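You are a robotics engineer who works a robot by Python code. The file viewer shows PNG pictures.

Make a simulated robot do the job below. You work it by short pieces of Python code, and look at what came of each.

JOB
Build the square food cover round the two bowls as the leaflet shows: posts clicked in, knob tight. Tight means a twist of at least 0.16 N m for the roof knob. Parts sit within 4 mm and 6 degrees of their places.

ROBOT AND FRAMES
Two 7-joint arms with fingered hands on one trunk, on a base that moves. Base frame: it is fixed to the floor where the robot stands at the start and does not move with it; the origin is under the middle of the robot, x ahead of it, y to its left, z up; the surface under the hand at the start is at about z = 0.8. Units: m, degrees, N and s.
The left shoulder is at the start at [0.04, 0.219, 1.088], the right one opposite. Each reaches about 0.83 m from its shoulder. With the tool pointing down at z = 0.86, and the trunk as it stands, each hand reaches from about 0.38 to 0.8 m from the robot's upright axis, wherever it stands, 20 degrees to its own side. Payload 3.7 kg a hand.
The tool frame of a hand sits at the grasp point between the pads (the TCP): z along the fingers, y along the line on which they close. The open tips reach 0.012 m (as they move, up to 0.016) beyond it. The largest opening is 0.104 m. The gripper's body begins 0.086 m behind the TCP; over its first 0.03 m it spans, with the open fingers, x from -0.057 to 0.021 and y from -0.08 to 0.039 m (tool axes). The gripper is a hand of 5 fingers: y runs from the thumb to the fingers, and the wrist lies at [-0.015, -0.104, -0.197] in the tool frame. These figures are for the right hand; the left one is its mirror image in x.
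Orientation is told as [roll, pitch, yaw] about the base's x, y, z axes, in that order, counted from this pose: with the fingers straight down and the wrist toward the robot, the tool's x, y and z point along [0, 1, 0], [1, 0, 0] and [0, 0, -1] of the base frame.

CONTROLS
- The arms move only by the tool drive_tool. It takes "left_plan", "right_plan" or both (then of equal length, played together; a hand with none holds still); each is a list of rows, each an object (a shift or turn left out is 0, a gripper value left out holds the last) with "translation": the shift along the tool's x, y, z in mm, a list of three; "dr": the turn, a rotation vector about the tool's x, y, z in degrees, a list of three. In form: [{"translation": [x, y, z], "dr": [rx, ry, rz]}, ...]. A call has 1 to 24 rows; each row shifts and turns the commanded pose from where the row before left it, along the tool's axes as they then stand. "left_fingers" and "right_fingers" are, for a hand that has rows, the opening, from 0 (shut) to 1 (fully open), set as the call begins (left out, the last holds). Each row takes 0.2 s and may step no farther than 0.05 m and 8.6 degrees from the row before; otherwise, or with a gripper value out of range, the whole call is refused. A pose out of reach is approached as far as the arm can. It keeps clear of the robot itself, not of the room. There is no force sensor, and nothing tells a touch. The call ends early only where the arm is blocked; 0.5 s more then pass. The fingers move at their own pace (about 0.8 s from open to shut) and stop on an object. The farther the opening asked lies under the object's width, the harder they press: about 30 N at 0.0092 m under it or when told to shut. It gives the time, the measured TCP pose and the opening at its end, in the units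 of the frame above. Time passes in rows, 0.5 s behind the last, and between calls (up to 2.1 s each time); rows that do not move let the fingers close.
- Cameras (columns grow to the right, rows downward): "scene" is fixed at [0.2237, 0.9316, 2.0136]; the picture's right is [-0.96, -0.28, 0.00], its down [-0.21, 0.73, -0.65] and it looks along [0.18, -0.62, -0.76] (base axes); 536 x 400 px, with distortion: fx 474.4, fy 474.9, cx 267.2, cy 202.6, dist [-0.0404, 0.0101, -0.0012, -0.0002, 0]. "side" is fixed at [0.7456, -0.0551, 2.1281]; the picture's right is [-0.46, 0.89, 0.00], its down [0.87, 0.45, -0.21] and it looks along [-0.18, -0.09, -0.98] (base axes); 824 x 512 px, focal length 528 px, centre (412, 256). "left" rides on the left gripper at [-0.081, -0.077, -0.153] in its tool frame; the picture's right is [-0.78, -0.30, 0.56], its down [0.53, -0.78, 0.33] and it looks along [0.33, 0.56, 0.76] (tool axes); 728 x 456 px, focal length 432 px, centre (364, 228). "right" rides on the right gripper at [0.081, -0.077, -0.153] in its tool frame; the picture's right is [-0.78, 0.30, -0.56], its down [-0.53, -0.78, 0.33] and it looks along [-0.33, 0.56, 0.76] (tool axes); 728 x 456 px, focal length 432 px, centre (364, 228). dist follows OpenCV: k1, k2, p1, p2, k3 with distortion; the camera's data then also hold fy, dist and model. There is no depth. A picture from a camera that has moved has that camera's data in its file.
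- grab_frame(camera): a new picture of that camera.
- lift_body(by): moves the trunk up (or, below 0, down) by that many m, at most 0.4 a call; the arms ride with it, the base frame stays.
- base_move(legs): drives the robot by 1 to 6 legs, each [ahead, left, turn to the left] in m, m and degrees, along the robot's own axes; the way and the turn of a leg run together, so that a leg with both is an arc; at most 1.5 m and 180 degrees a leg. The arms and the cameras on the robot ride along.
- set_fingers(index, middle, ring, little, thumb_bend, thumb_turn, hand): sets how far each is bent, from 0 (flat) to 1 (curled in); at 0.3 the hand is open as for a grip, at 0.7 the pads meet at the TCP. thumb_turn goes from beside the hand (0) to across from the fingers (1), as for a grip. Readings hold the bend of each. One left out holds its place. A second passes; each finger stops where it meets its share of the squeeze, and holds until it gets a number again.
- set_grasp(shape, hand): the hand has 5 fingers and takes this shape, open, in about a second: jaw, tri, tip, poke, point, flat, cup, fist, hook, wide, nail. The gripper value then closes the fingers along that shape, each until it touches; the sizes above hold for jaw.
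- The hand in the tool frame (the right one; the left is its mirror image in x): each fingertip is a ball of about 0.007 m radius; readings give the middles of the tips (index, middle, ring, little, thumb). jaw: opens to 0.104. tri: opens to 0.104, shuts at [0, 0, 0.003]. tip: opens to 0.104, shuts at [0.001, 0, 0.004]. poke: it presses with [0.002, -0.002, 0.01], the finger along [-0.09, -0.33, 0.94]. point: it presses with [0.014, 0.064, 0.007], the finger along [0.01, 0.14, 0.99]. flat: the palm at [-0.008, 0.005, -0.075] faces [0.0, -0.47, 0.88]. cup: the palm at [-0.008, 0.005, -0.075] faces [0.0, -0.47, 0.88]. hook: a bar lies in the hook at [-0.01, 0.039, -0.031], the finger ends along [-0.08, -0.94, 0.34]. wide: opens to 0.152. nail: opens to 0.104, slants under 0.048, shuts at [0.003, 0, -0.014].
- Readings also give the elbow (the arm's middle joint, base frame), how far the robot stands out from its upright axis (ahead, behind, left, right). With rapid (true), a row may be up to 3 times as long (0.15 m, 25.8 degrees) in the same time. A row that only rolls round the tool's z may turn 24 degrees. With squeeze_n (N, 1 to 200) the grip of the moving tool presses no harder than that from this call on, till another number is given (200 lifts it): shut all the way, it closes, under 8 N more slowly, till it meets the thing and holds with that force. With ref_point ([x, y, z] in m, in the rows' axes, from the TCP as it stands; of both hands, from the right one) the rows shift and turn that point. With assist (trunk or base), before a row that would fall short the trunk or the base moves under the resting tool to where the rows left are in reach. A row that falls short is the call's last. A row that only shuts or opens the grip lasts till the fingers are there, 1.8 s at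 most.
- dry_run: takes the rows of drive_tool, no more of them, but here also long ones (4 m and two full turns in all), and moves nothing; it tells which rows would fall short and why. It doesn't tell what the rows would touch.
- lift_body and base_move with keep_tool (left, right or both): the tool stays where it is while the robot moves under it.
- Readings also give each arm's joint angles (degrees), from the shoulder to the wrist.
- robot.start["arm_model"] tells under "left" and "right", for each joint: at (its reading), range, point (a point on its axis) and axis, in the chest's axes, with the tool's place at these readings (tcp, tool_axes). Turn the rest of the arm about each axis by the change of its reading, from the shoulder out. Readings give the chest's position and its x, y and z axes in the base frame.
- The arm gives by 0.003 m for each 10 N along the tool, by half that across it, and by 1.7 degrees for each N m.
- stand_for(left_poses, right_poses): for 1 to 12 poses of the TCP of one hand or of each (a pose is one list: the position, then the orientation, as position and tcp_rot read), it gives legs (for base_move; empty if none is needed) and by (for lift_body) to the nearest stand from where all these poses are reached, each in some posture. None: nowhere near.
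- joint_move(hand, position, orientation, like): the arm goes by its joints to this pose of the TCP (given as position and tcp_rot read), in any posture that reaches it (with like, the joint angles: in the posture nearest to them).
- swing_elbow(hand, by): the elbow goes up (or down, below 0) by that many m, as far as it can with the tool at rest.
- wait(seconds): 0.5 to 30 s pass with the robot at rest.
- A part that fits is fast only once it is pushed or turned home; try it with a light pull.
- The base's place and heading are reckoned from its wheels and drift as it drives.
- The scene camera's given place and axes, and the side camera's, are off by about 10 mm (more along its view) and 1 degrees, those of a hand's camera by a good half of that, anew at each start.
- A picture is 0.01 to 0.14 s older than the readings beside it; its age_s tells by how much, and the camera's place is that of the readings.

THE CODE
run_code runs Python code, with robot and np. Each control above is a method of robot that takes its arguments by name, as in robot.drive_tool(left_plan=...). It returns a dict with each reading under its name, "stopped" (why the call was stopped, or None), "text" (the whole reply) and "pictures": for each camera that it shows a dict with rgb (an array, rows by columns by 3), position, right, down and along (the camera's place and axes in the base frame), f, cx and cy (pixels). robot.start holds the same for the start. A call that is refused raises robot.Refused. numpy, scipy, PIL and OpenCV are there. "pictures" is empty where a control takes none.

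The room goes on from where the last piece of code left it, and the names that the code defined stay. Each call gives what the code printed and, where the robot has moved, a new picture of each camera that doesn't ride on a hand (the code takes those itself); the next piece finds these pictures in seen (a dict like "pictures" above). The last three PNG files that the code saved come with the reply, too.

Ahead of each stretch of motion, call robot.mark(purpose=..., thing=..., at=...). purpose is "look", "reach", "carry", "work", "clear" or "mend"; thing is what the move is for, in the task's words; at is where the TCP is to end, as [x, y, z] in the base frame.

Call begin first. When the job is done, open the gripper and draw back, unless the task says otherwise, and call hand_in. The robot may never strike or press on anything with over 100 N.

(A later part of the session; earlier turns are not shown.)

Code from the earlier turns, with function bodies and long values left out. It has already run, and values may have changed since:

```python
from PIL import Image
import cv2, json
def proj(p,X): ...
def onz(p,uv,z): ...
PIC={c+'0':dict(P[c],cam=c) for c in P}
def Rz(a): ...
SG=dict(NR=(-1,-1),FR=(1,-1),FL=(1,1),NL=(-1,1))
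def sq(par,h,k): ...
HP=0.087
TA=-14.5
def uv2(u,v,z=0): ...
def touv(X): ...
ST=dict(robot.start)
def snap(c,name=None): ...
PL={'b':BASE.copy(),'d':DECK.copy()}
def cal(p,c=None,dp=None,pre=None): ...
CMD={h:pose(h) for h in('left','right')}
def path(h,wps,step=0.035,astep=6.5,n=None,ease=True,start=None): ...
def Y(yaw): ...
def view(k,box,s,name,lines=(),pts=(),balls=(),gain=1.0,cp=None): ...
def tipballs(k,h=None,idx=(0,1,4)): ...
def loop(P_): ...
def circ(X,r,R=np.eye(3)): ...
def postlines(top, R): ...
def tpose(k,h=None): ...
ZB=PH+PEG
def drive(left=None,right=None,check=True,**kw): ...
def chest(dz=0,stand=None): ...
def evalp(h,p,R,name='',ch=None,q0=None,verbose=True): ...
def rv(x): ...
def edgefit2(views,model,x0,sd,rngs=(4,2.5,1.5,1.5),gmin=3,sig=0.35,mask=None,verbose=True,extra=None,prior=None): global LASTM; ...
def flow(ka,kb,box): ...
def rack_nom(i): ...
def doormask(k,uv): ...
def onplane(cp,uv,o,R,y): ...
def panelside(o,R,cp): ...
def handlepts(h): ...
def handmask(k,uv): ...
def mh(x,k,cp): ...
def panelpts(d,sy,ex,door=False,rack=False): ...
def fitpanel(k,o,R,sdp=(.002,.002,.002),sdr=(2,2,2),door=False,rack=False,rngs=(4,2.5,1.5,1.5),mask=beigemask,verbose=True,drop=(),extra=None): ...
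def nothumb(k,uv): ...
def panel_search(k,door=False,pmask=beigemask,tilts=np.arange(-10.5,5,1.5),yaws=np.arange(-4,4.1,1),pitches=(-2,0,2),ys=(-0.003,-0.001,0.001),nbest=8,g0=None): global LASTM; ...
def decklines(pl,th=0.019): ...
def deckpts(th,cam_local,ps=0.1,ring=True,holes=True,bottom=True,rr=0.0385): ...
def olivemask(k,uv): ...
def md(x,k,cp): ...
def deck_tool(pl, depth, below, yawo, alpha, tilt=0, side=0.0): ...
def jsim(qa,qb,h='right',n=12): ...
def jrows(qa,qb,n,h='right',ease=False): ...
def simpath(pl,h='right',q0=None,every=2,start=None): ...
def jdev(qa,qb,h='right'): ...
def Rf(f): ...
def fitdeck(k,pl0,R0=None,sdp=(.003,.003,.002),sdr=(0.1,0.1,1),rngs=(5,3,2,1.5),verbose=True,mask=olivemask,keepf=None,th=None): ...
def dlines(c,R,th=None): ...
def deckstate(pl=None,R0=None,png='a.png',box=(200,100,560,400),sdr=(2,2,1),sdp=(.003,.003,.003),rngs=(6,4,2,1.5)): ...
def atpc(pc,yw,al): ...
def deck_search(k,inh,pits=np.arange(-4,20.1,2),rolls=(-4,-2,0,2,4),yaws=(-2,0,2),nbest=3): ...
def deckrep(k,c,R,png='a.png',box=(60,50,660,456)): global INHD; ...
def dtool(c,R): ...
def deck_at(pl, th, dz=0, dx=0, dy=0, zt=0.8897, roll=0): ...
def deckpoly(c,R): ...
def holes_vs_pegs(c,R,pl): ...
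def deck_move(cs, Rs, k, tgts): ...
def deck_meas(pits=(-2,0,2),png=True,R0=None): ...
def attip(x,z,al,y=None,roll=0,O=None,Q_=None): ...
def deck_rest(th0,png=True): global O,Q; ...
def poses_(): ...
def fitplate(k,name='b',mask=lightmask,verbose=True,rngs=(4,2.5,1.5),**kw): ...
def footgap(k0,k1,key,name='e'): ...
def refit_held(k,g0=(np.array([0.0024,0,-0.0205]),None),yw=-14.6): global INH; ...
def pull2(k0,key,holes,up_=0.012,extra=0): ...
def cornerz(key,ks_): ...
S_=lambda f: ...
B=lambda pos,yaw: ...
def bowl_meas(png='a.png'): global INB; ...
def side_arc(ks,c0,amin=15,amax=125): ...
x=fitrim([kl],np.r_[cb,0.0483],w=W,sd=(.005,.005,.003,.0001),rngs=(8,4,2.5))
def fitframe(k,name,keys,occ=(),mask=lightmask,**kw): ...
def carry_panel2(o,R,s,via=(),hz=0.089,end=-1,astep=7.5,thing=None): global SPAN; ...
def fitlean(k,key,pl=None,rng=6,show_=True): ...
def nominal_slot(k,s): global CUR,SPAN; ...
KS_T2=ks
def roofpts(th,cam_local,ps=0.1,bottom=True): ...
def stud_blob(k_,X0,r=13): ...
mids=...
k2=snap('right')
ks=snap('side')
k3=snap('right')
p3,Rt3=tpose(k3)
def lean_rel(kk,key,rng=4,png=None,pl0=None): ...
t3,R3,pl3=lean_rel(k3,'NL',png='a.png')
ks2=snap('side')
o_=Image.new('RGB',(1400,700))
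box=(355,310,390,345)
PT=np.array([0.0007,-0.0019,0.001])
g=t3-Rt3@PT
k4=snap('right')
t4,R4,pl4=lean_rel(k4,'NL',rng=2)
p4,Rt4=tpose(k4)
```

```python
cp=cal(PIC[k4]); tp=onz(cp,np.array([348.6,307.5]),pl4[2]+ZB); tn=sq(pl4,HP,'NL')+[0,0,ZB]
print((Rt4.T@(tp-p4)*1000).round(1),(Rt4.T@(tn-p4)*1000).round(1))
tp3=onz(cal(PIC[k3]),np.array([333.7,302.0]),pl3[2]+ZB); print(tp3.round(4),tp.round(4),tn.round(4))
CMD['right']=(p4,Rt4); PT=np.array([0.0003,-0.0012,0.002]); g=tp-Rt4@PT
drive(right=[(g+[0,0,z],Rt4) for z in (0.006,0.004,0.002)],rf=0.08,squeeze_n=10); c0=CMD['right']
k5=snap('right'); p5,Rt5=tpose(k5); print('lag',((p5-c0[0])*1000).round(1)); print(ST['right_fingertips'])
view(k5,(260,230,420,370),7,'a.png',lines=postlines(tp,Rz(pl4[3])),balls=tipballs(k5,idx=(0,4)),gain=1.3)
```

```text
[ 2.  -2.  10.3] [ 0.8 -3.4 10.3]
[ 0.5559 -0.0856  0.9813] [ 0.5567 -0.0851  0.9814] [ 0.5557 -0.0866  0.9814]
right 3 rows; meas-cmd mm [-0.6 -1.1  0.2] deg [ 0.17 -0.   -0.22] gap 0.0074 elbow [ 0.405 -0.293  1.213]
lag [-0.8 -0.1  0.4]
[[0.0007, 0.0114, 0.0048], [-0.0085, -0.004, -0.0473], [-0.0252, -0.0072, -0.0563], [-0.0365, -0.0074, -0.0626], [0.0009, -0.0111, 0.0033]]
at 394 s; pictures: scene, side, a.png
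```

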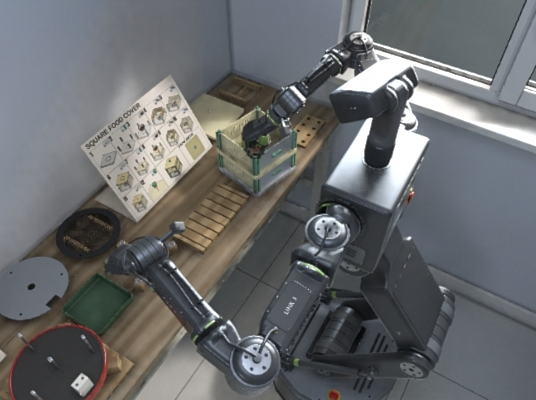

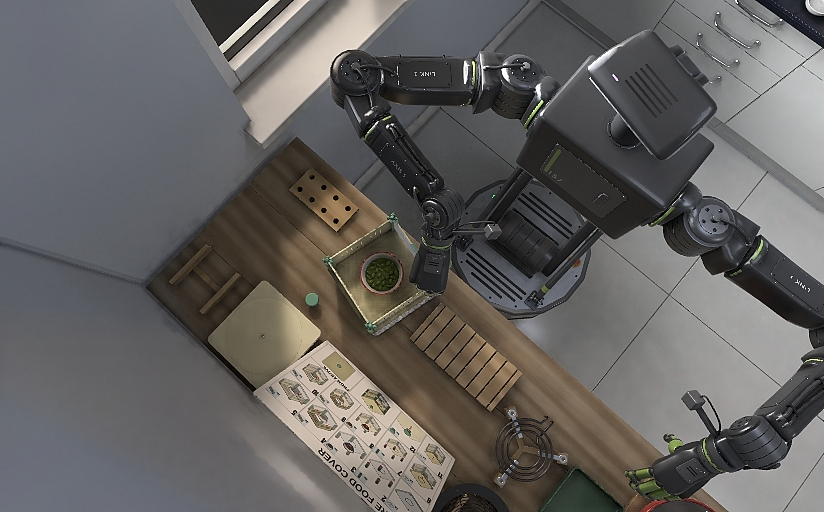

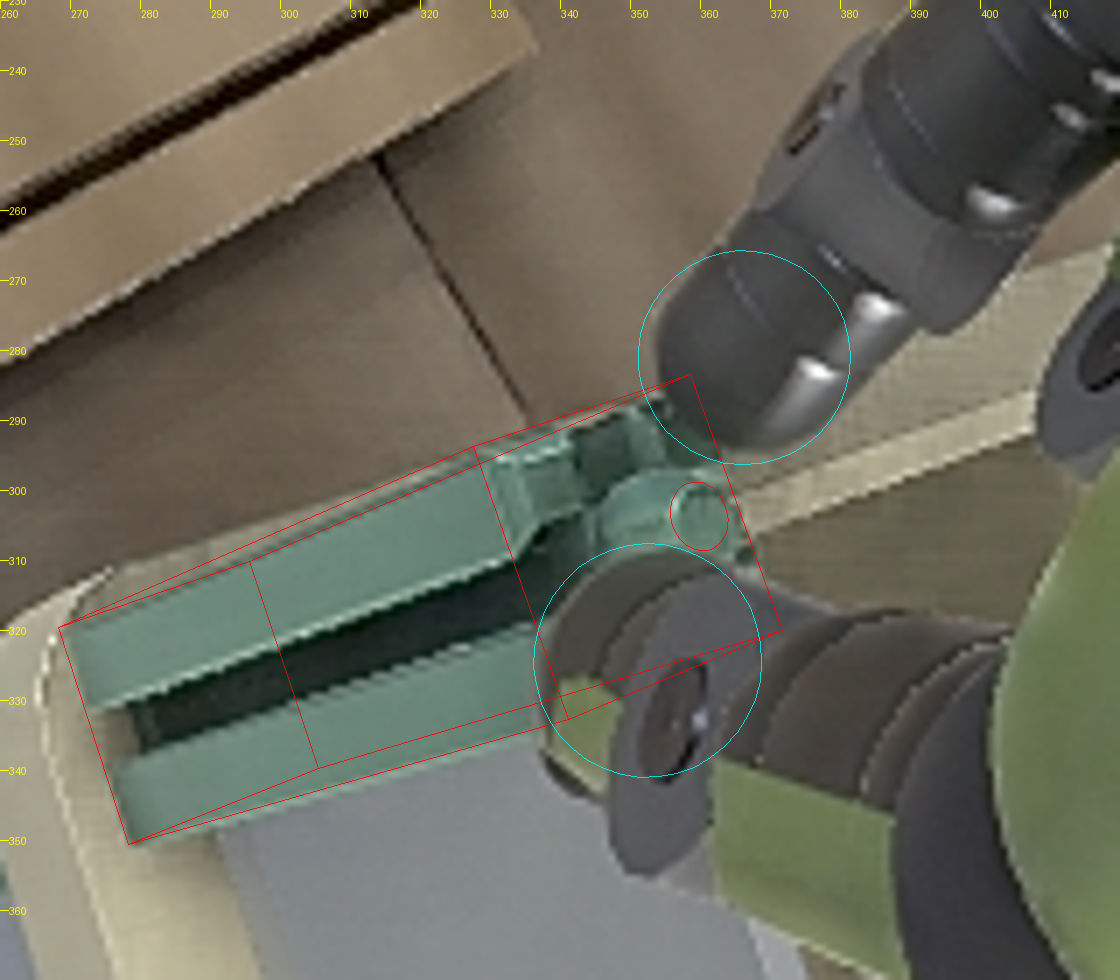

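```python
CMD['right']=(p5,Rt5); g=p5+Rt5@[0.0,-0.0008,0.0018]
drive(right=[(g+[0,0,z],Rt5) for z in (0.0,-0.002,-0.005,-0.008)],rf=0.045); c0=CMD['right']
k6=snap('right'); p6,Rt6=tpose(k6); print('lag',((p6-c0[0])*1000).round(1)); print(ST['right_fingertips'])
view(k6,(230,230,420,370),7,'a.png',lines=postlines(tp,Rz(pl4[3])),balls=tipballs(k6,idx=(0,4)),gain=1.3)
lean_rel(k6,'NL',rng=2);
```

```text
right 4 rows; meas-cmd mm [ 1.1 -0.2  9.2] deg [ 0.03 -0.71  0.13] gap 0.006 elbow [ 0.405 -0.294  1.214]
lag [0.5 1.2 9.8]
[[0.0013, 0.009, 0.0038], [-0.0081, -0.0032, -0.0556], [-0.025, -0.0061, -0.062], [-0.0351, -0.0069, -0.0689], [0.0009, -0.0111, 0.0033]]
  right271 NL deck d [ 0.3 -0.2 -0.8] -28.94 score 1874 foot [-0.3  1.   0.9] top [2.1 1.2 0.9] lean [-0.23  1.8  -2.38]
at 395 s; pictures: scene, side, a.png
```

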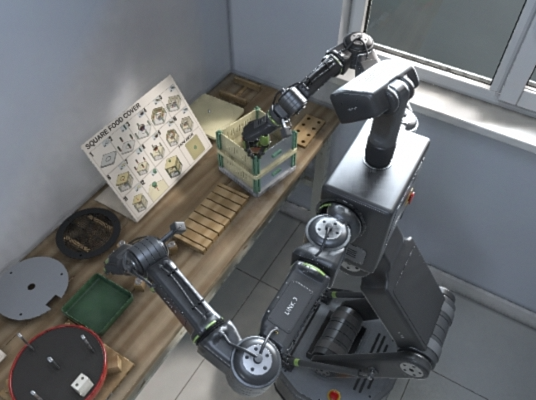

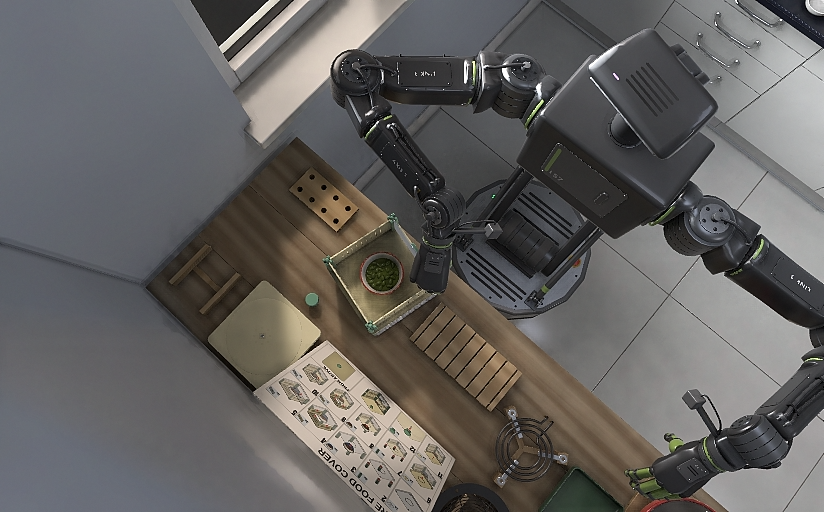

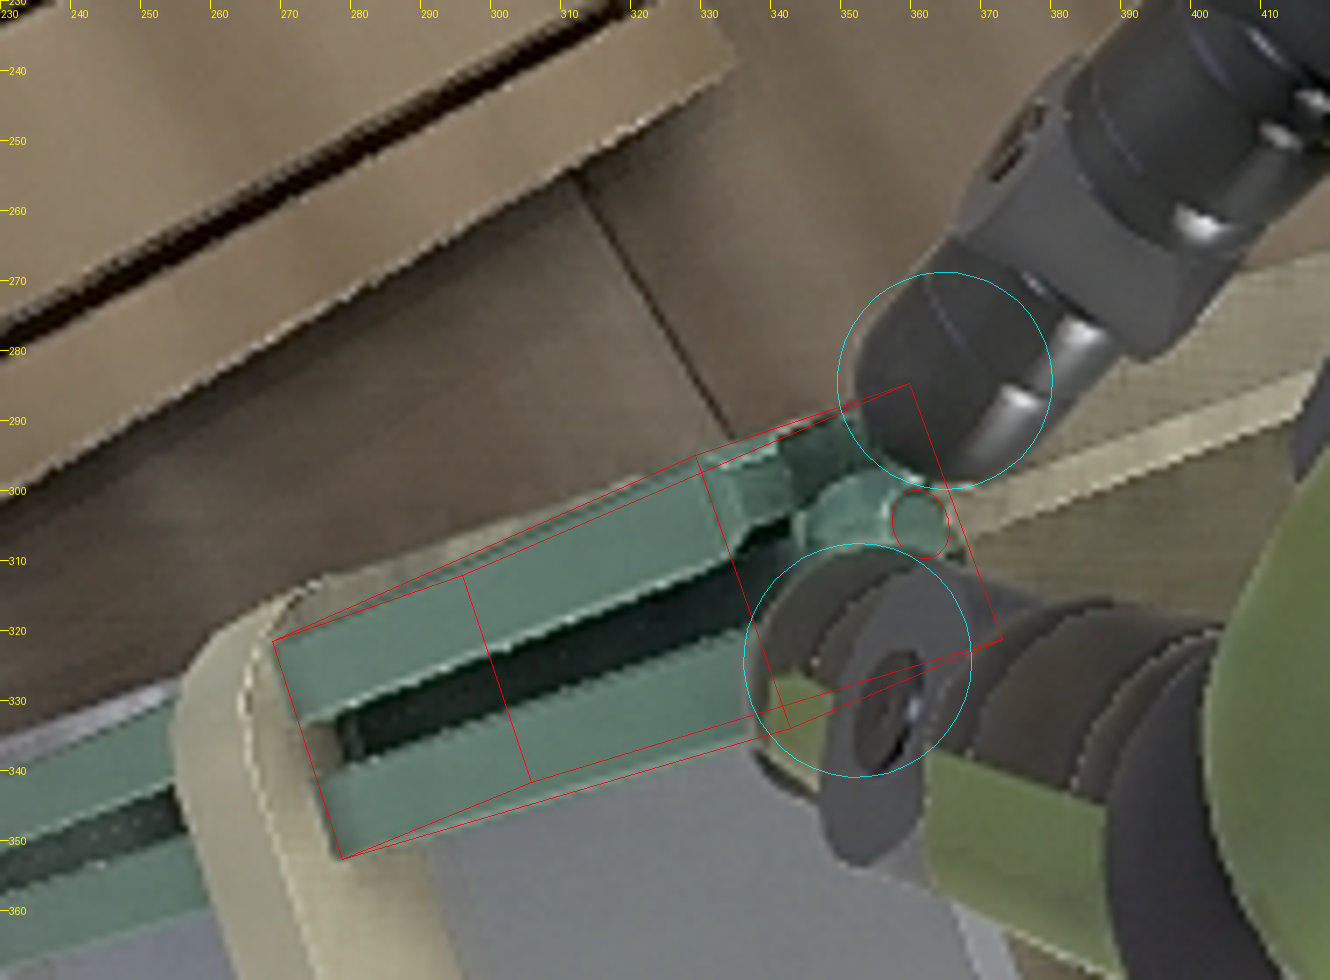

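```python
tF=tp+sq(pl4,HP,'FL')-sq(pl4,HP,'NL'); PT=np.array([0.0008,-0.0008,0.004]); gF=tF-Rt6@PT
robot.mark(purpose='mend',thing='post',at=list(gF))
pc,Rc=CMD['right']; pu=np.r_[pc[:2],p6[2]+0.004]
drive(right=[(pu,Rc),(pu+[0,0,0.013],Rc)]+path('right',[(0.5*(pu+gF)+[0,0,0.022],Rc),(gF+[0,0,0.011],Rc)],start=(pu+[0,0,0.013],Rc),step=0.036),rf=0.085)
k7=snap('right'); p7,Rt7=tpose(k7); t7,R7,pl7=lean_rel(k7,'FL',rng=2); print('peg top in tool',(Rt7.T@(t7-p7)*1000).round(1),(Rt7.T@(tF-p7)*1000).round(1)); print(ST['right_fingertips'])
view(k7,(240,230,420,370),7,'a.png',lines=postlines(t7,R7),balls=tipballs(k7,idx=(0,4)),gain=1.3)
```

```text
right 8 rows; meas-cmd mm [ 0.2 -0.3 -2. ] deg [0.03 0.02 0.13] gap 0.0092 elbow [ 0.436 -0.259  1.206]
  right272 FL deck d [0. 0. 0.] -28.87 score 1888 foot [ 2.8  0.4 -1.8] top [ 3.1  0.2 -1.8] lean [0.19 0.17 3.64]
peg top in tool [ 0.1 -0.4 15.3] [ 2.8 -0.4 14.3]
[[0.0017, 0.0109, 0.0041], [-0.0082, -0.0029, -0.0471], [-0.025, -0.0069, -0.0548], [-0.0362, -0.0076, -0.062], [0.0009, -0.0111, 0.0033]]
at 397 s; pictures: scene, side, a.png
```

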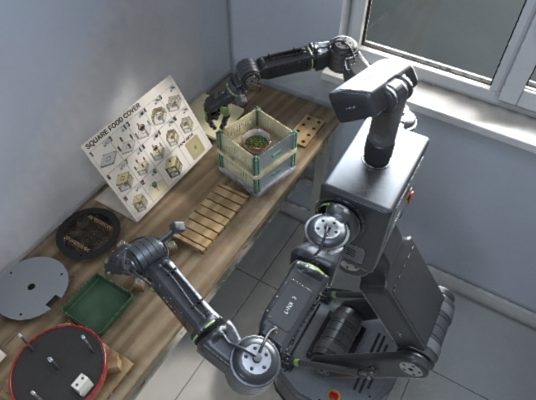

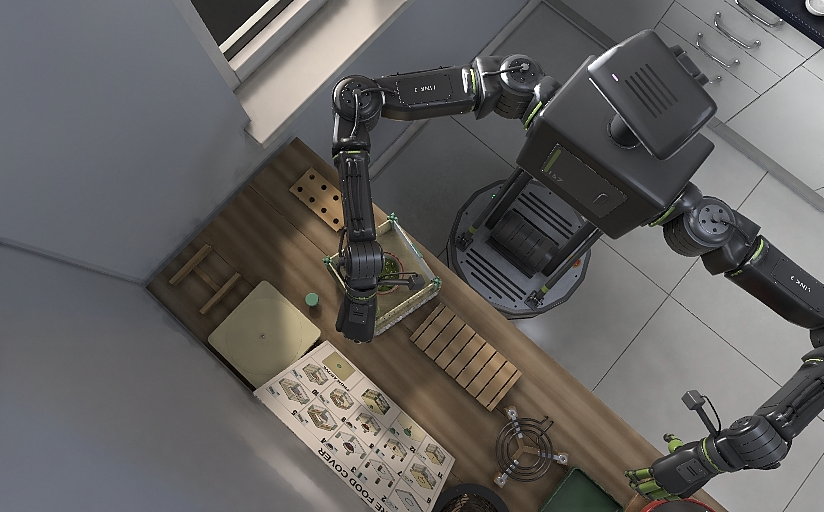

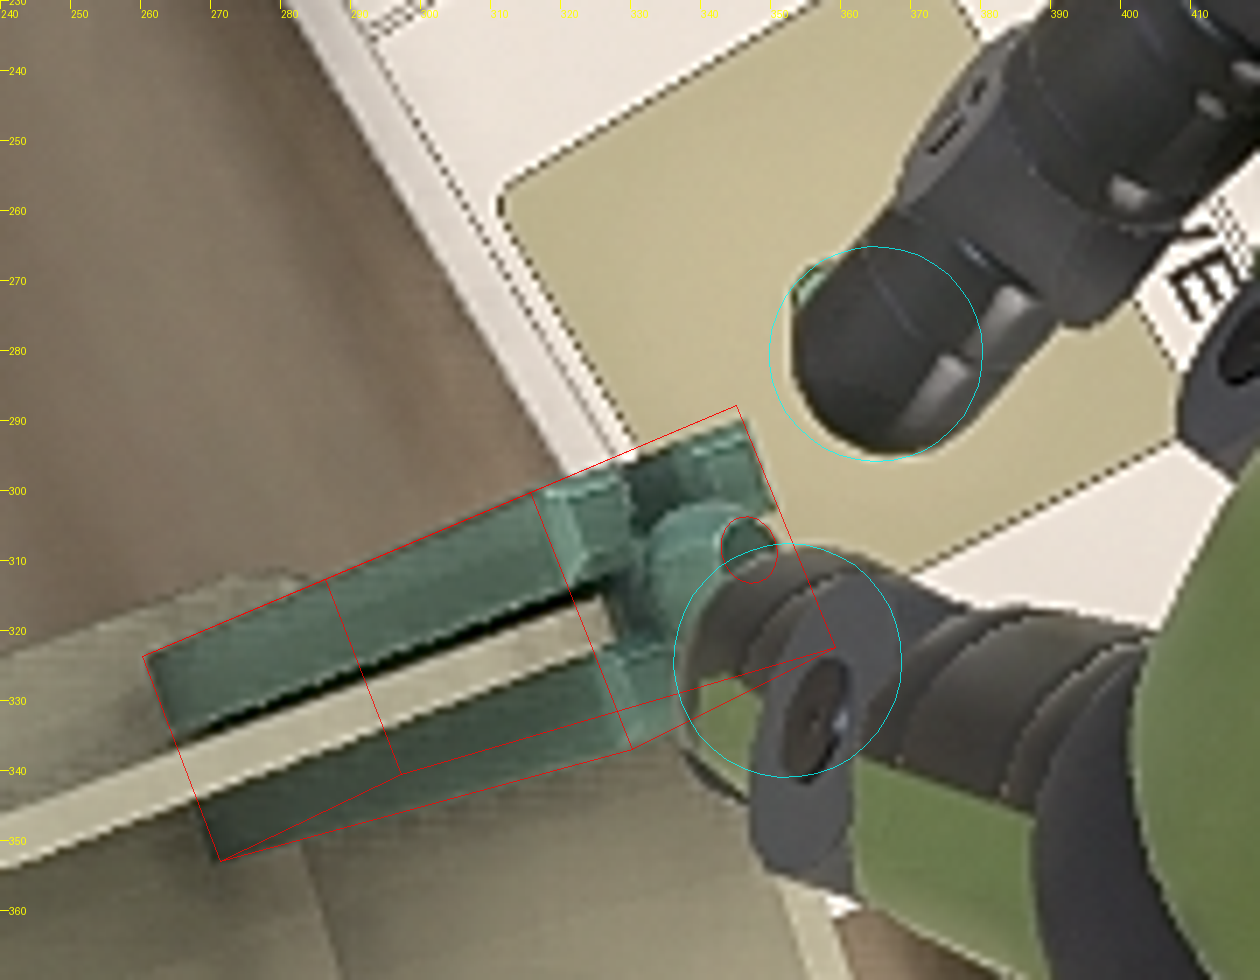

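```python
tq=onz(cal(PIC[k7]),np.array([346.9,308.3]),0.9812); print((Rt7.T@(tq-p7)*1000).round(1))
CMD['right']=(p7,Rt7); g=tq-Rt7@PT
drive(right=[(g+[0,0,z],Rt7) for z in (0.006,0.002,0.0)])
k8=snap('right'); p8,Rt8=tpose(k8)
o_=Image.new('RGB',(1400,700)); o_.paste(view(k5,(310,260,410,360),7,None,gain=1.3),(0,0)); o_.paste(view(k8,(310,260,410,360),7,None,gain=1.3),(700,0)); o_.save('a.png')
```

```text
[ 0.7 -0.8 14.5]
right 3 rows; meas-cmd mm [-0.1  1.4  0.1] deg [ 0.05 -0.04  0.07] gap 0.0092 elbow [ 0.438 -0.259  1.206]
at 398 s; pictures: scene, side, a.png
```

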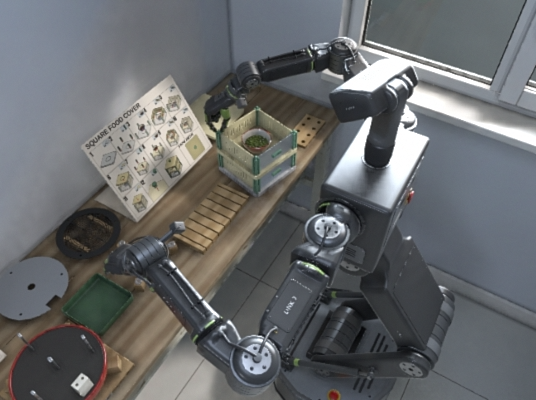

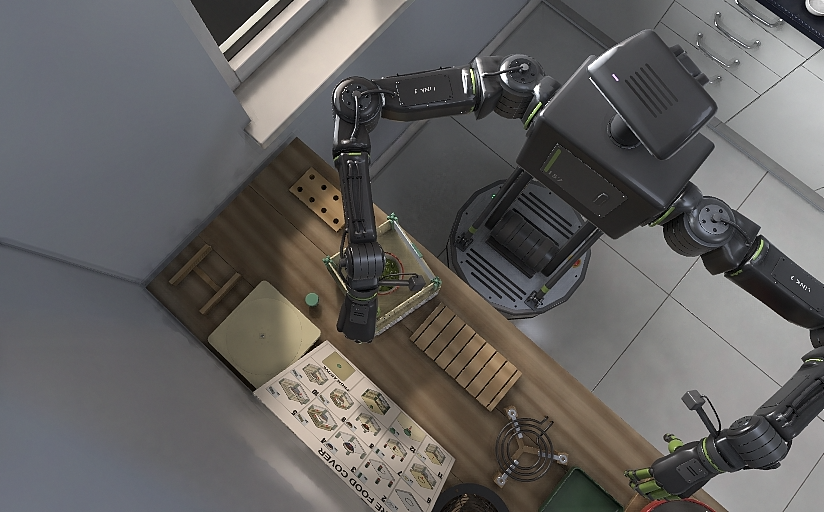

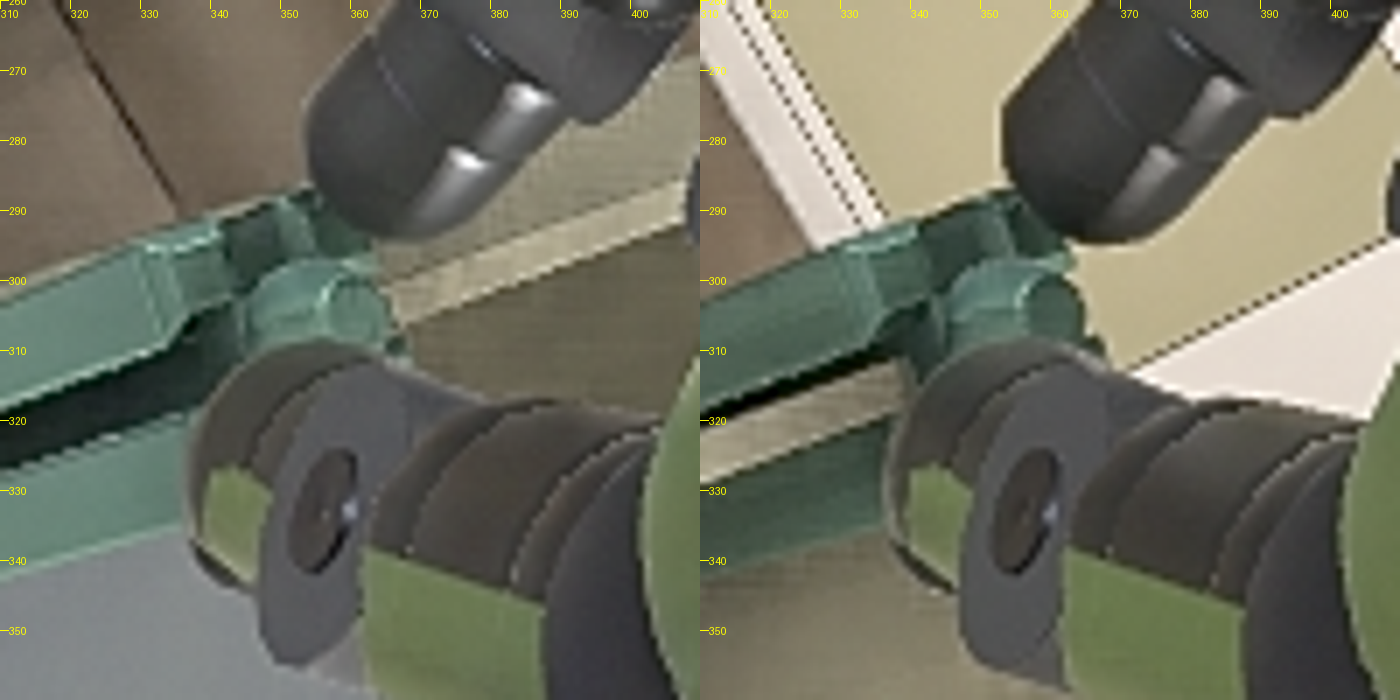

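```python
CMD['right']=(p8,Rt8); g=p8+Rt8@[0.0,-0.0005,0.0]
drive(right=[(g+[0,0,z],Rt8) for z in (-0.001,-0.004,-0.008)],rf=0.045); c0=CMD['right']
k9=snap('right'); p9,Rt9=tpose(k9); print('lag',((p9-c0[0])*1000).round(1)); print(ST['right_fingertips'])
view(k9,(240,230,420,370),6,'a.png',gain=1.3)
cu=touv(ST['chest position']); print(cu)
for du,dz in ((0.08,0),(0.08,-0.06),(0.10,0),(0.065,-0.1)):
    ch=chest(dz,(cu[0]+du,cu[1],-14.1)); print('--- du',du,'dz',dz)
    for nm,P_,yw in (('roof',uv2(0.917,-0.177,0.858),TA),('roof-10',uv2(0.917,-0.177,0.858),TA-12),('place-29',uv2(0.62,-0.052,1.005),-29),('place61',uv2(0.62,-0.052,1.005),61),('knob',uv2(0.776,-0.154,0.825),TA+95),('knob80',uv2(0.776,-0.154,0.825),TA+80),('scr135',uv2(0.62,-0.052,1.02),135),('scr10',uv2(0.62,-0.052,1.02),10),('scr-15',uv2(0.62,-0.052,1.02),-15),('scr-60',uv2(0.62,-0.052,1.02),-60)):
        evalp('right',P_,Y(yw),nm,ch=ch)
```

```text
right 3 rows; meas-cmd mm [1.2 0.8 8.3] deg [ 0.23 -0.44 -0.07] gap 0.0113 elbow [ 0.439 -0.259  1.202]
lag [-0.4  0.1  8.5]
[[0.0021, 0.0071, 0.0026], [-0.0086, -0.0039, -0.0534], [-0.025, -0.0059, -0.06], [-0.0352, -0.0062, -0.0661], [-0.0001, -0.0115, 0.0021]]
[0.1449 0.1524 1.1687]
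--- du 0.08 dz 0
right roof       e=  0.0 margin   45 (J4) [  82   35 -100   47   84  -38   19] elbow [ 0.53 -0.23  1.13] wrist [ 0.81 -0.19  1.06]
right roof-10    e=  0.0 margin   43 (J3) [  83   34 -104   50   73  -42   41] elbow [ 0.54 -0.23  1.14] wrist [ 0.81 -0.17  1.06]
right place-29   e=  0.1 margin    5 (J4) [ 118   57 -114  139   63  -83   99] elbow [ 0.44 -0.32  1.26] wrist [ 0.52 -0.04  1.2 ]
right place61    e=  0.0 margin   28 (J4) [ 97  70 -93 116 114 -60 -34] elbow [ 0.39 -0.36  1.19] wrist [ 0.61 -0.16  1.2 ]
right knob       e=  0.0 margin   35 (J6) [  74   38  -90   39  128  -80 -103] elbow [ 0.52 -0.24  1.1 ] wrist [ 0.8  -0.26  1.02]
right knob80     e=  0.0 margin   36 (J5) [ 74  46 -91  52 128 -66 -87] elbow [ 0.49 -0.28  1.11] wrist [ 0.77 -0.26  1.02]
right scr135     e=  0.0 margin   22 (J6) [ 112   45 -115   91  141  -93 -109] elbow [ 0.49 -0.27  1.26] wrist [ 0.72 -0.09  1.22]
right scr10      e=  0.0 margin   10 (J4) [ 118   71 -111  134   75  -60   45] elbow [ 0.38 -0.36  1.22] wrist [ 0.53 -0.11  1.22]
right scr-15     e=  0.1 margin    6 (J4) [ 120   63 -112  138   65  -74   80] elbow [ 0.41 -0.34  1.25] wrist [ 0.52 -0.07  1.22]
right scr-60     e=  0.0 margin   12 (J4) [ 128   40 -123  132   79  -91  131] elbow [ 0.47 -0.25  1.32] wrist [0.54 0.01 1.22]
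--- du 0.08 dz -0.06
right roof       e=  0.0 margin   47 (J3) [  88   38 -100   52   84  -45   20] elbow [ 0.53 -0.24  1.1 ] wrist [ 0.81 -0.19  1.06]
right roof-10    e=  0.0 margin   43 (J3) [  90   37 -104   55   75  -48   40] elbow [ 0.53 -0.24  1.11] wrist [ 0.81 -0.17  1.06]
right place-29   e=  0.0 margin    8 (J4) [ 131   56 -114  136   76  -83   94] elbow [ 0.42 -0.32  1.24] wrist [ 0.52 -0.04  1.2 ]
right place61    e=  0.0 margin   30 (J4) [105  69 -91 114 119 -67 -31] elbow [ 0.4  -0.35  1.15] wrist [ 0.61 -0.16  1.2 ]
right knob       e=  0.0 margin   34 (J6) [ 82  42 -94  47 130 -81 -97] elbow [ 0.51 -0.26  1.08] wrist [ 0.8  -0.26  1.02]
right knob80     e=  0.0 margin   35 (J5) [ 82  49 -95  59 129 -69 -81] elbow [ 0.49 -0.29  1.08] wrist [ 0.77 -0.26  1.02]
right scr135     e=  0.0 margin   16 (J6) [ 119   44 -114   88  146  -99 -107] elbow [ 0.48 -0.27  1.22] wrist [ 0.72 -0.09  1.22]
right scr10      e=  0.0 margin   13 (J4) [ 126   70 -107  131   87  -66   41] elbow [ 0.37 -0.35  1.19] wrist [ 0.53 -0.11  1.22]
right scr-15     e=  0.0 margin    9 (J4) [ 128   62 -107  135   78  -78   75] elbow [ 0.4  -0.34  1.21] wrist [ 0.52 -0.07  1.22]
right scr-60     e=  0.0 margin   15 (J4) [ 139   40 -122  129   90  -91  124] elbow [ 0.44 -0.25  1.3 ] wrist [0.54 0.01 1.22]
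--- du 0.1 dz 0
right roof       e=  0.0 margin   44 (J3) [  83   40 -103   57   79  -38   26] elbow [ 0.54 -0.25  1.14] wrist [ 0.81 -0.19  1.06]
right roof-10    e=  0.0 margin   42 (J3) [  84   39 -105   59   68  -43   48] elbow [ 0.54 -0.25  1.14] wrist [ 0.81 -0.17  1.06]
right place-29   e=  0.1 margin    1 (J4) [ 120   58 -115  143   63  -84  102] elbow [ 0.45 -0.32  1.26] wrist [ 0.52 -0.04  1.2 ]
right place61    e=  0.0 margin   23 (J4) [ 106   73 -103  121  115  -58  -33] elbow [ 0.4  -0.36  1.2 ] wrist [ 0.61 -0.16  1.2 ]
right knob       e=  0.0 margin   38 (J6) [ 72  44 -87  50 125 -77 -98] elbow [ 0.52 -0.27  1.1 ] wrist [ 0.8  -0.26  1.02]
right knob80     e=  0.0 margin   38 (J5) [ 73  50 -90  61 126 -64 -84] elbow [ 0.49 -0.29  1.11] wrist [ 0.77 -0.26  1.02]
right scr135     e=  0.0 margin   23 (J6) [ 112   48 -114   97  140  -92 -106] elbow [ 0.5  -0.28  1.25] wrist [ 0.72 -0.09  1.22]
right scr10      e=  0.1 margin    5 (J4) [ 120   73 -113  139   75  -61   46] elbow [ 0.38 -0.36  1.22] wrist [ 0.53 -0.11  1.22]
right scr-15     e=  0.1 margin    1 (J4) [ 121   65 -113  143   66  -76   82] elbow [ 0.42 -0.34  1.25] wrist [ 0.52 -0.07  1.22]
right scr-60     e=  0.0 margin    8 (J4) [ 130   40 -123  136   81  -91  135] elbow [ 0.49 -0.25  1.33] wrist [0.54 0.01 1.22]
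--- du 0.065 dz -0.1
right roof       e=  0.0 margin   44 (J4) [ 91  35 -98  46  87 -49  14] elbow [ 0.52 -0.23  1.08] wrist [ 0.81 -0.19  1.06]
right roof-10    e=  0.0 margin   44 (J3) [  93   34 -103   49   79  -51   34] elbow [ 0.52 -0.22  1.09] wrist [ 0.81 -0.17  1.06]
right place-29   e=  0.0 margin   14 (J4) [ 136   54 -114  130   83  -83   88] elbow [ 0.4  -0.31  1.22] wrist [ 0.52 -0.04  1.2 ]
right place61    e=  0.0 margin   36 (J4) [103  65 -81 108 120 -75 -30] elbow [ 0.4  -0.34  1.11] wrist [ 0.61 -0.16  1.2 ]
right knob       e=  0.0 margin   29 (J6) [ 87  39 -97  41 133 -86 -97] elbow [ 0.51 -0.25  1.06] wrist [ 0.8  -0.26  1.02]
right knob80     e=  0.0 margin   37 (J5) [ 85  47 -92  55 127 -74 -79] elbow [ 0.48 -0.28  1.06] wrist [ 0.77 -0.26  1.02]
right scr135     e=  0.0 margin   11 (J6) [ 122   40 -115   81  149 -104 -108] elbow [ 0.47 -0.25  1.2 ] wrist [ 0.72 -0.09  1.22]
right scr10      e=  0.0 margin   19 (J4) [122  67 -96 125  92 -72  37] elbow [ 0.37 -0.35  1.15] wrist [ 0.53 -0.11  1.22]
right scr-15     e=  0.0 margin   16 (J4) [ 133   60 -107  128   85  -79   70] elbow [ 0.38 -0.33  1.19] wrist [ 0.52 -0.07  1.22]
right scr-60     e=  0.0 margin   21 (J4) [ 144   39 -122  123   94  -92  117] elbow [ 0.41 -0.25  1.28] wrist [0.54 0.01 1.22]
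at 399 s; pictures: scene, side, a.png
```

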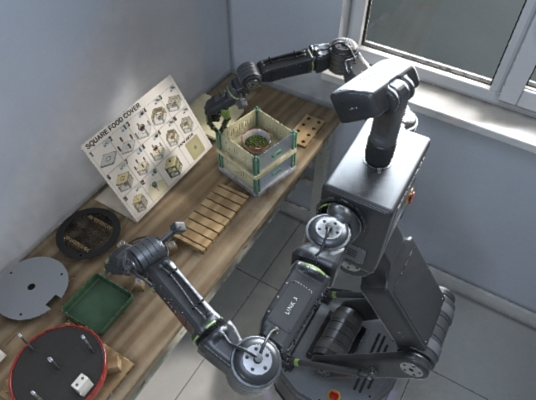

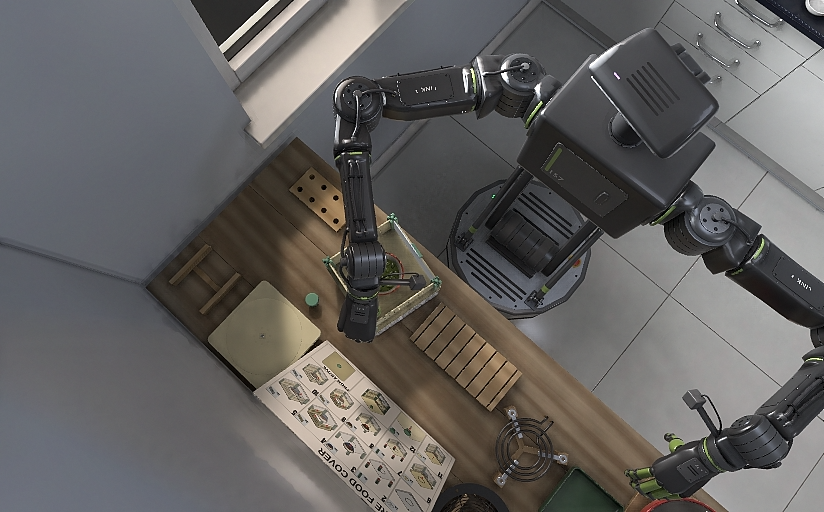

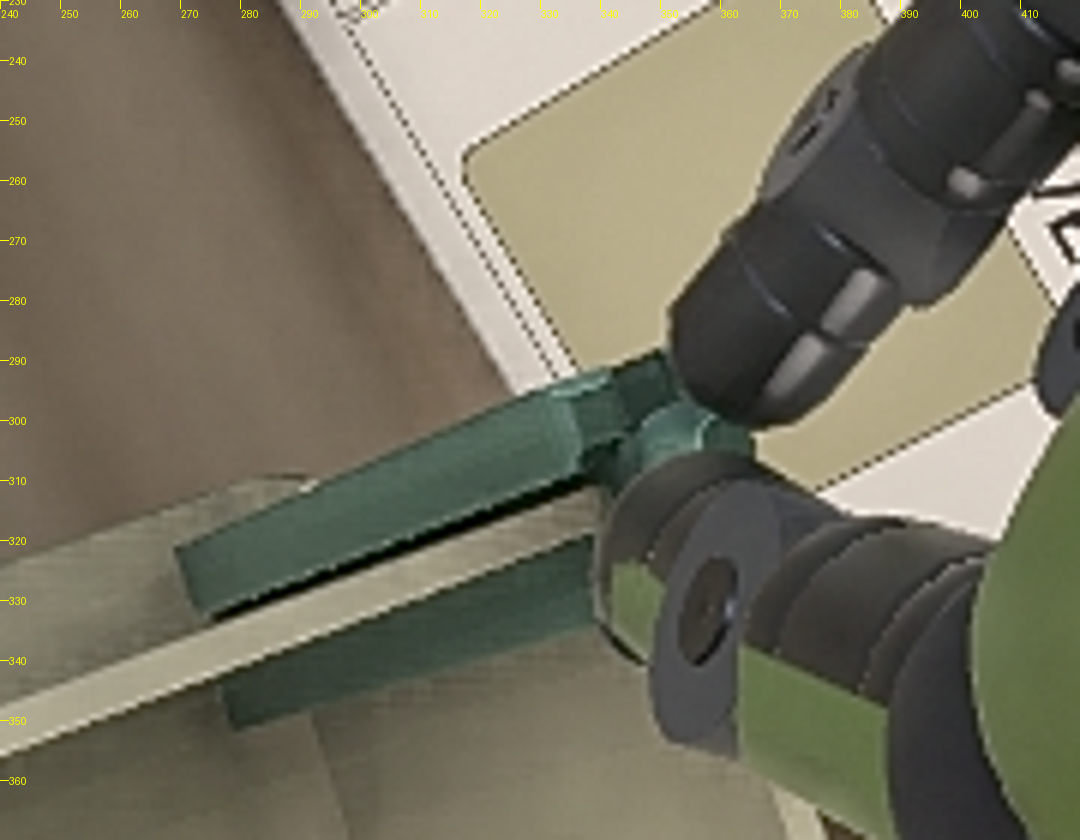

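```python
robot.mark(purpose='reach',thing='roof',at=list(uv2(0.917,-0.177,0.858)))
pc,Rc=CMD['right']; pu=np.r_[pc[:2],p9[2]+0.004]
drive(right=[(pu,Rc),(pu+[0,0,0.016],Rc)]+path('right',[(uv2(0.765,-0.06,1.022),Y(4)),(uv2(0.835,-0.177,0.985),Y(TA))],start=(pu+[0,0,0.016],Rc),step=0.036),rf=0.16)
KS_A=snap('side'); KR_A=snap('right'); KSC_A=snap('scene')
print(ST['stands out'], touv(ST['left_position']))
view(KR_A,(0,0,728,456),1.8,'a.png')
view(KS_A,(315,200,455,345),6,'b.png',pts=[sq(PL['e'],HP,n)+[0,0,ZB] for n in SG])
```

```text
right 10 rows; meas-cmd mm [ 1.4  1.3 -0.9] deg [ 0.1  -0.02  0.1 ] gap 0.0172 elbow [ 0.444 -0.256  1.199]
[0.729, 0.34, 0.597, 0.476] [0.557  0.6002 1.039 ]
at 401 s; pictures: scene, side, a.png, b.png
```

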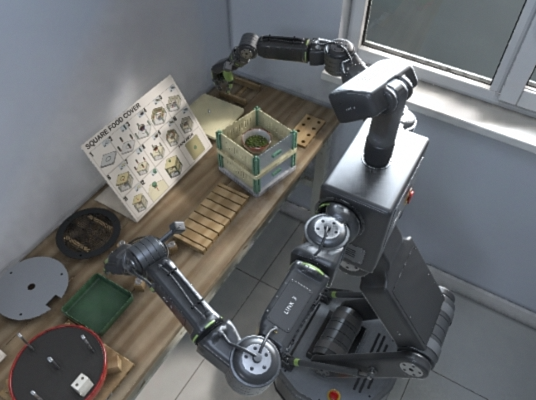

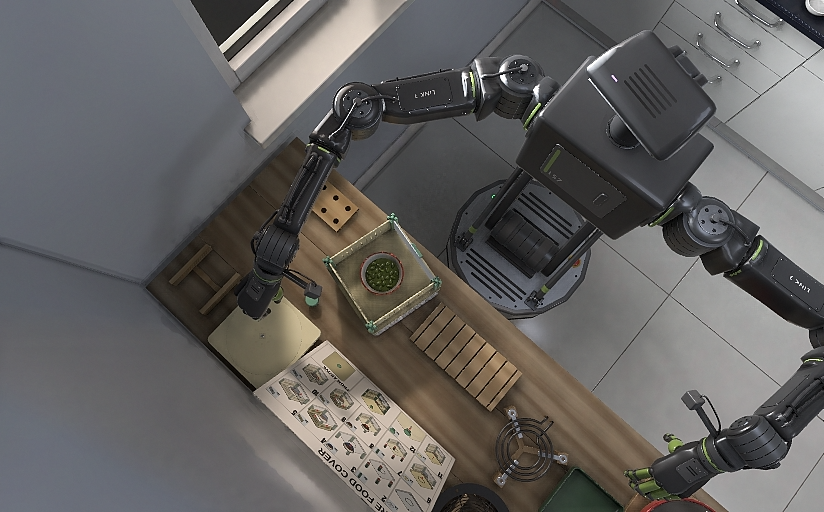

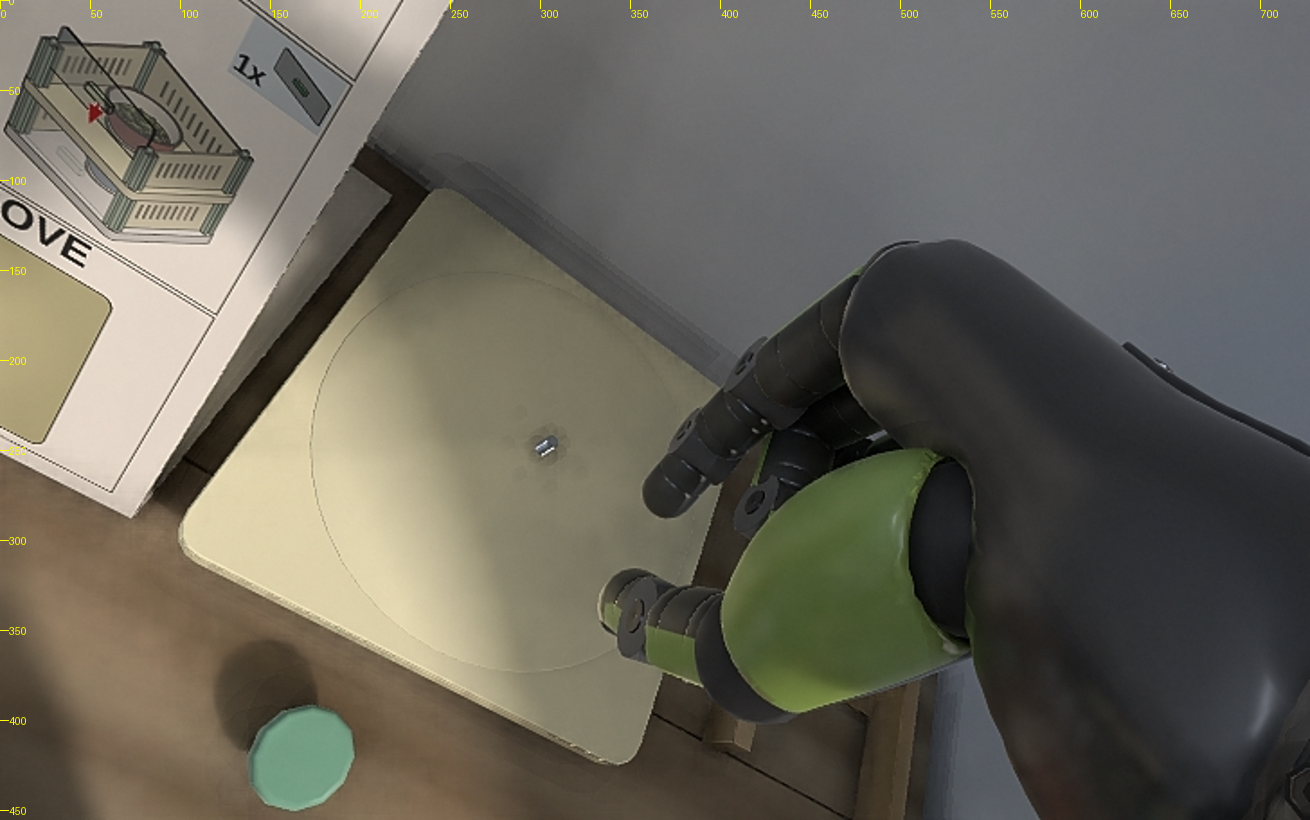

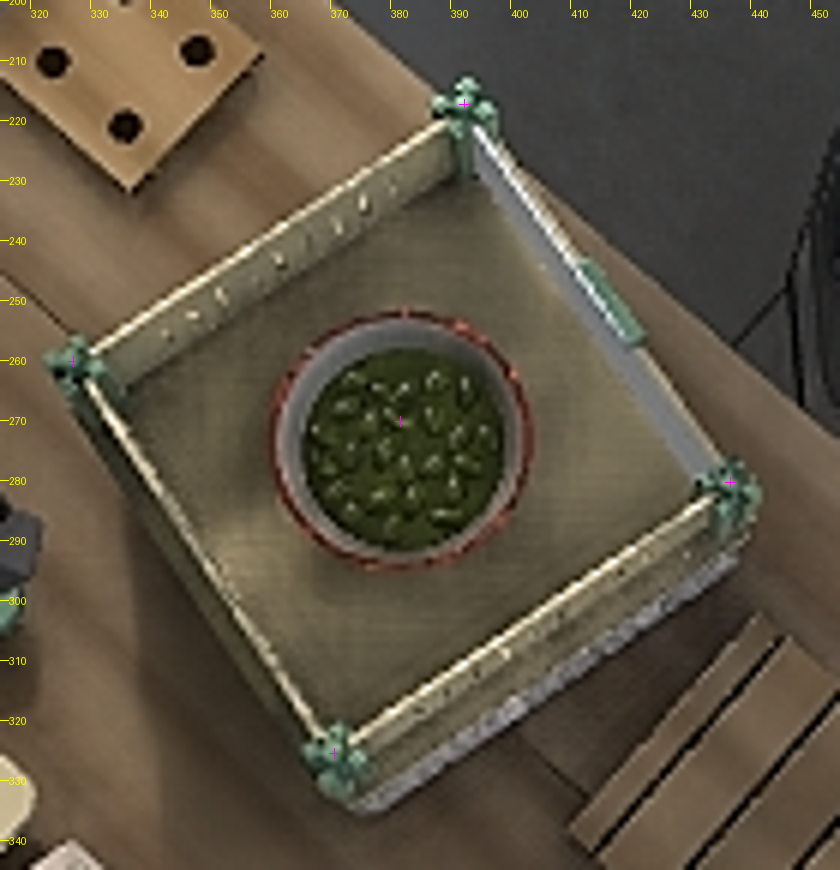

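```python
def roofmodel(c,R,cp,th,ps=0.1,rr=None,bottom=True):
    A,D=roofpts(th,R.T@(cp['position']-c),ps,bottom); rid=np.zeros(len(A),bool)
    if rr:
        a=np.linspace(0,2*np.pi,60,endpoint=False); A=np.vstack([A,np.c_[rr*np.cos(a),rr*np.sin(a),0*a]]); D=np.vstack([D,np.c_[-np.sin(a),np.cos(a),0*a]]); rid=np.r_[rid,np.ones(60,bool)]
    return A,D,rid
HANDPOLY=np.array([[350,262],[400,195],[470,128],[530,128],[728,240],[728,456],[545,456],[535,372],[440,408],[395,398],[338,368],[326,335],[340,310],[352,290]])
def roofmask(k,uv):
    ok=olivemask(k,uv); H_,W_=PIC[k]['rgb'].shape[:2]; ok&=(uv[:,0]>6)&(uv[:,0]<W_-6)&(uv[:,1]>6)&(uv[:,1]<H_-6)
    if PIC[k]['cam']=='right': ok&=np.array([cv2.pointPolygonTest(HANDPOLY.astype(np.float32),(float(a),float(b)),False)<0 for a,b in uv])
    return ok
VR=[KR_A,'right185','right247',KS_T2]; c0=uv2(0.915,-0.177,0.8385); R0=Rz(TA)
for it in range(2):
    def m(x,k,cp):
        i=VR.index(k); R=rv([0,0,x[3]])@R0; c=c0+x[:3]+x[7+3*i:10+3*i]
        A,D,rid=roofmodel(c0,R0,cp,x[4],x[5],x[6] if PIC[k]['cam']=='right' else None); return c+A@R.T,D@R.T,rid
    x0=np.r_[0,0,0,0,0.013,0.1,0.090,np.zeros(12)] if it==0 else x
    x,cv,sc=edgefit2([(k_,cal(PIC[k_])) for k_ in VR],m,x0,[.005,.005,.003,2,.003,.001,.004]+[.0008]*12,rngs=(7,4,2,1.5),mask=roofmask)
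    print(touv(c0+x[:3]),x[3:7].round(4),(x[7:]*1000).round(1),cv[:7].round(4))
RC=c0+x[:3]; RR=rv([0,0,x[3]])@R0; RTH,RPS,RRR=x[4:7]
def rooflines(c,R): return [loop(c+np.array([[a*RPS,b*RPS,0] for a,b in [(-1,-1),(1,-1),(1,1),(-1,1)]])@R.T),(loop(c+np.array([[a*RPS,b*RPS,-RTH] for a,b in [(-1,-1),(1,-1),(1,1),(-1,1)]])@R.T),(255,255,0,160)),(circ(c,RRR,R),(0,0,255,120))]
view(KR_A,(80,90,420,440),3.4,'a.png',lines=rooflines(RC+x[7:10],RR))
mids[KR_A]=stud_blob(KR_A,uv2(0.915,-0.177,0.851))
for k_,i in ((KR_A,0),('right185',1),('right247',2)):
    cp=cal(PIC[k_]); zz=np.arange(0,0.03,0.0001); e=[np.linalg.norm(proj(cp,RC+x[7+3*i:10+3*i]+[0,0,z])-mids[k_]) for z in zz]; print(k_,'stud mid above roof edge top',zz[np.argmin(e)],round(min(e),2))
```

```text
fit: n 660 used 390 inl 364 medres px 0.1
[ 0.915  -0.1783  0.8365] [-0.5043  0.0101  0.0998  0.0913] [-0.3  0.7  0.  -0.7 -0.5 -0.7  1.4  0.3  0.4 -0.4 -0.5  0.1] [0.0005 0.0005 0.0007 0.0271 0.0003 0.0001 0.0002]
  fit: n 660 used 390 inl 368 medres px 0.1
[ 0.915  -0.1783  0.8365] [-0.5055  0.01    0.0998  0.0913] [-0.3  0.7  0.1 -0.8 -0.5 -0.6  1.5  0.3  0.3 -0.4 -0.5  0.1] [0.0005 0.0005 0.0007 0.0271 0.0003 0.0001 0.0002]
right276 dia 5.76 h 10.36 mid px [303.88 247.72] theta 32
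right276 stud mid above roof edge top 0.0171 0.28
right185 stud mid above roof edge top 0.017 0.2
right247 stud mid above roof edge top 0.017 0.2
at 401 s; pictures: a.png
```

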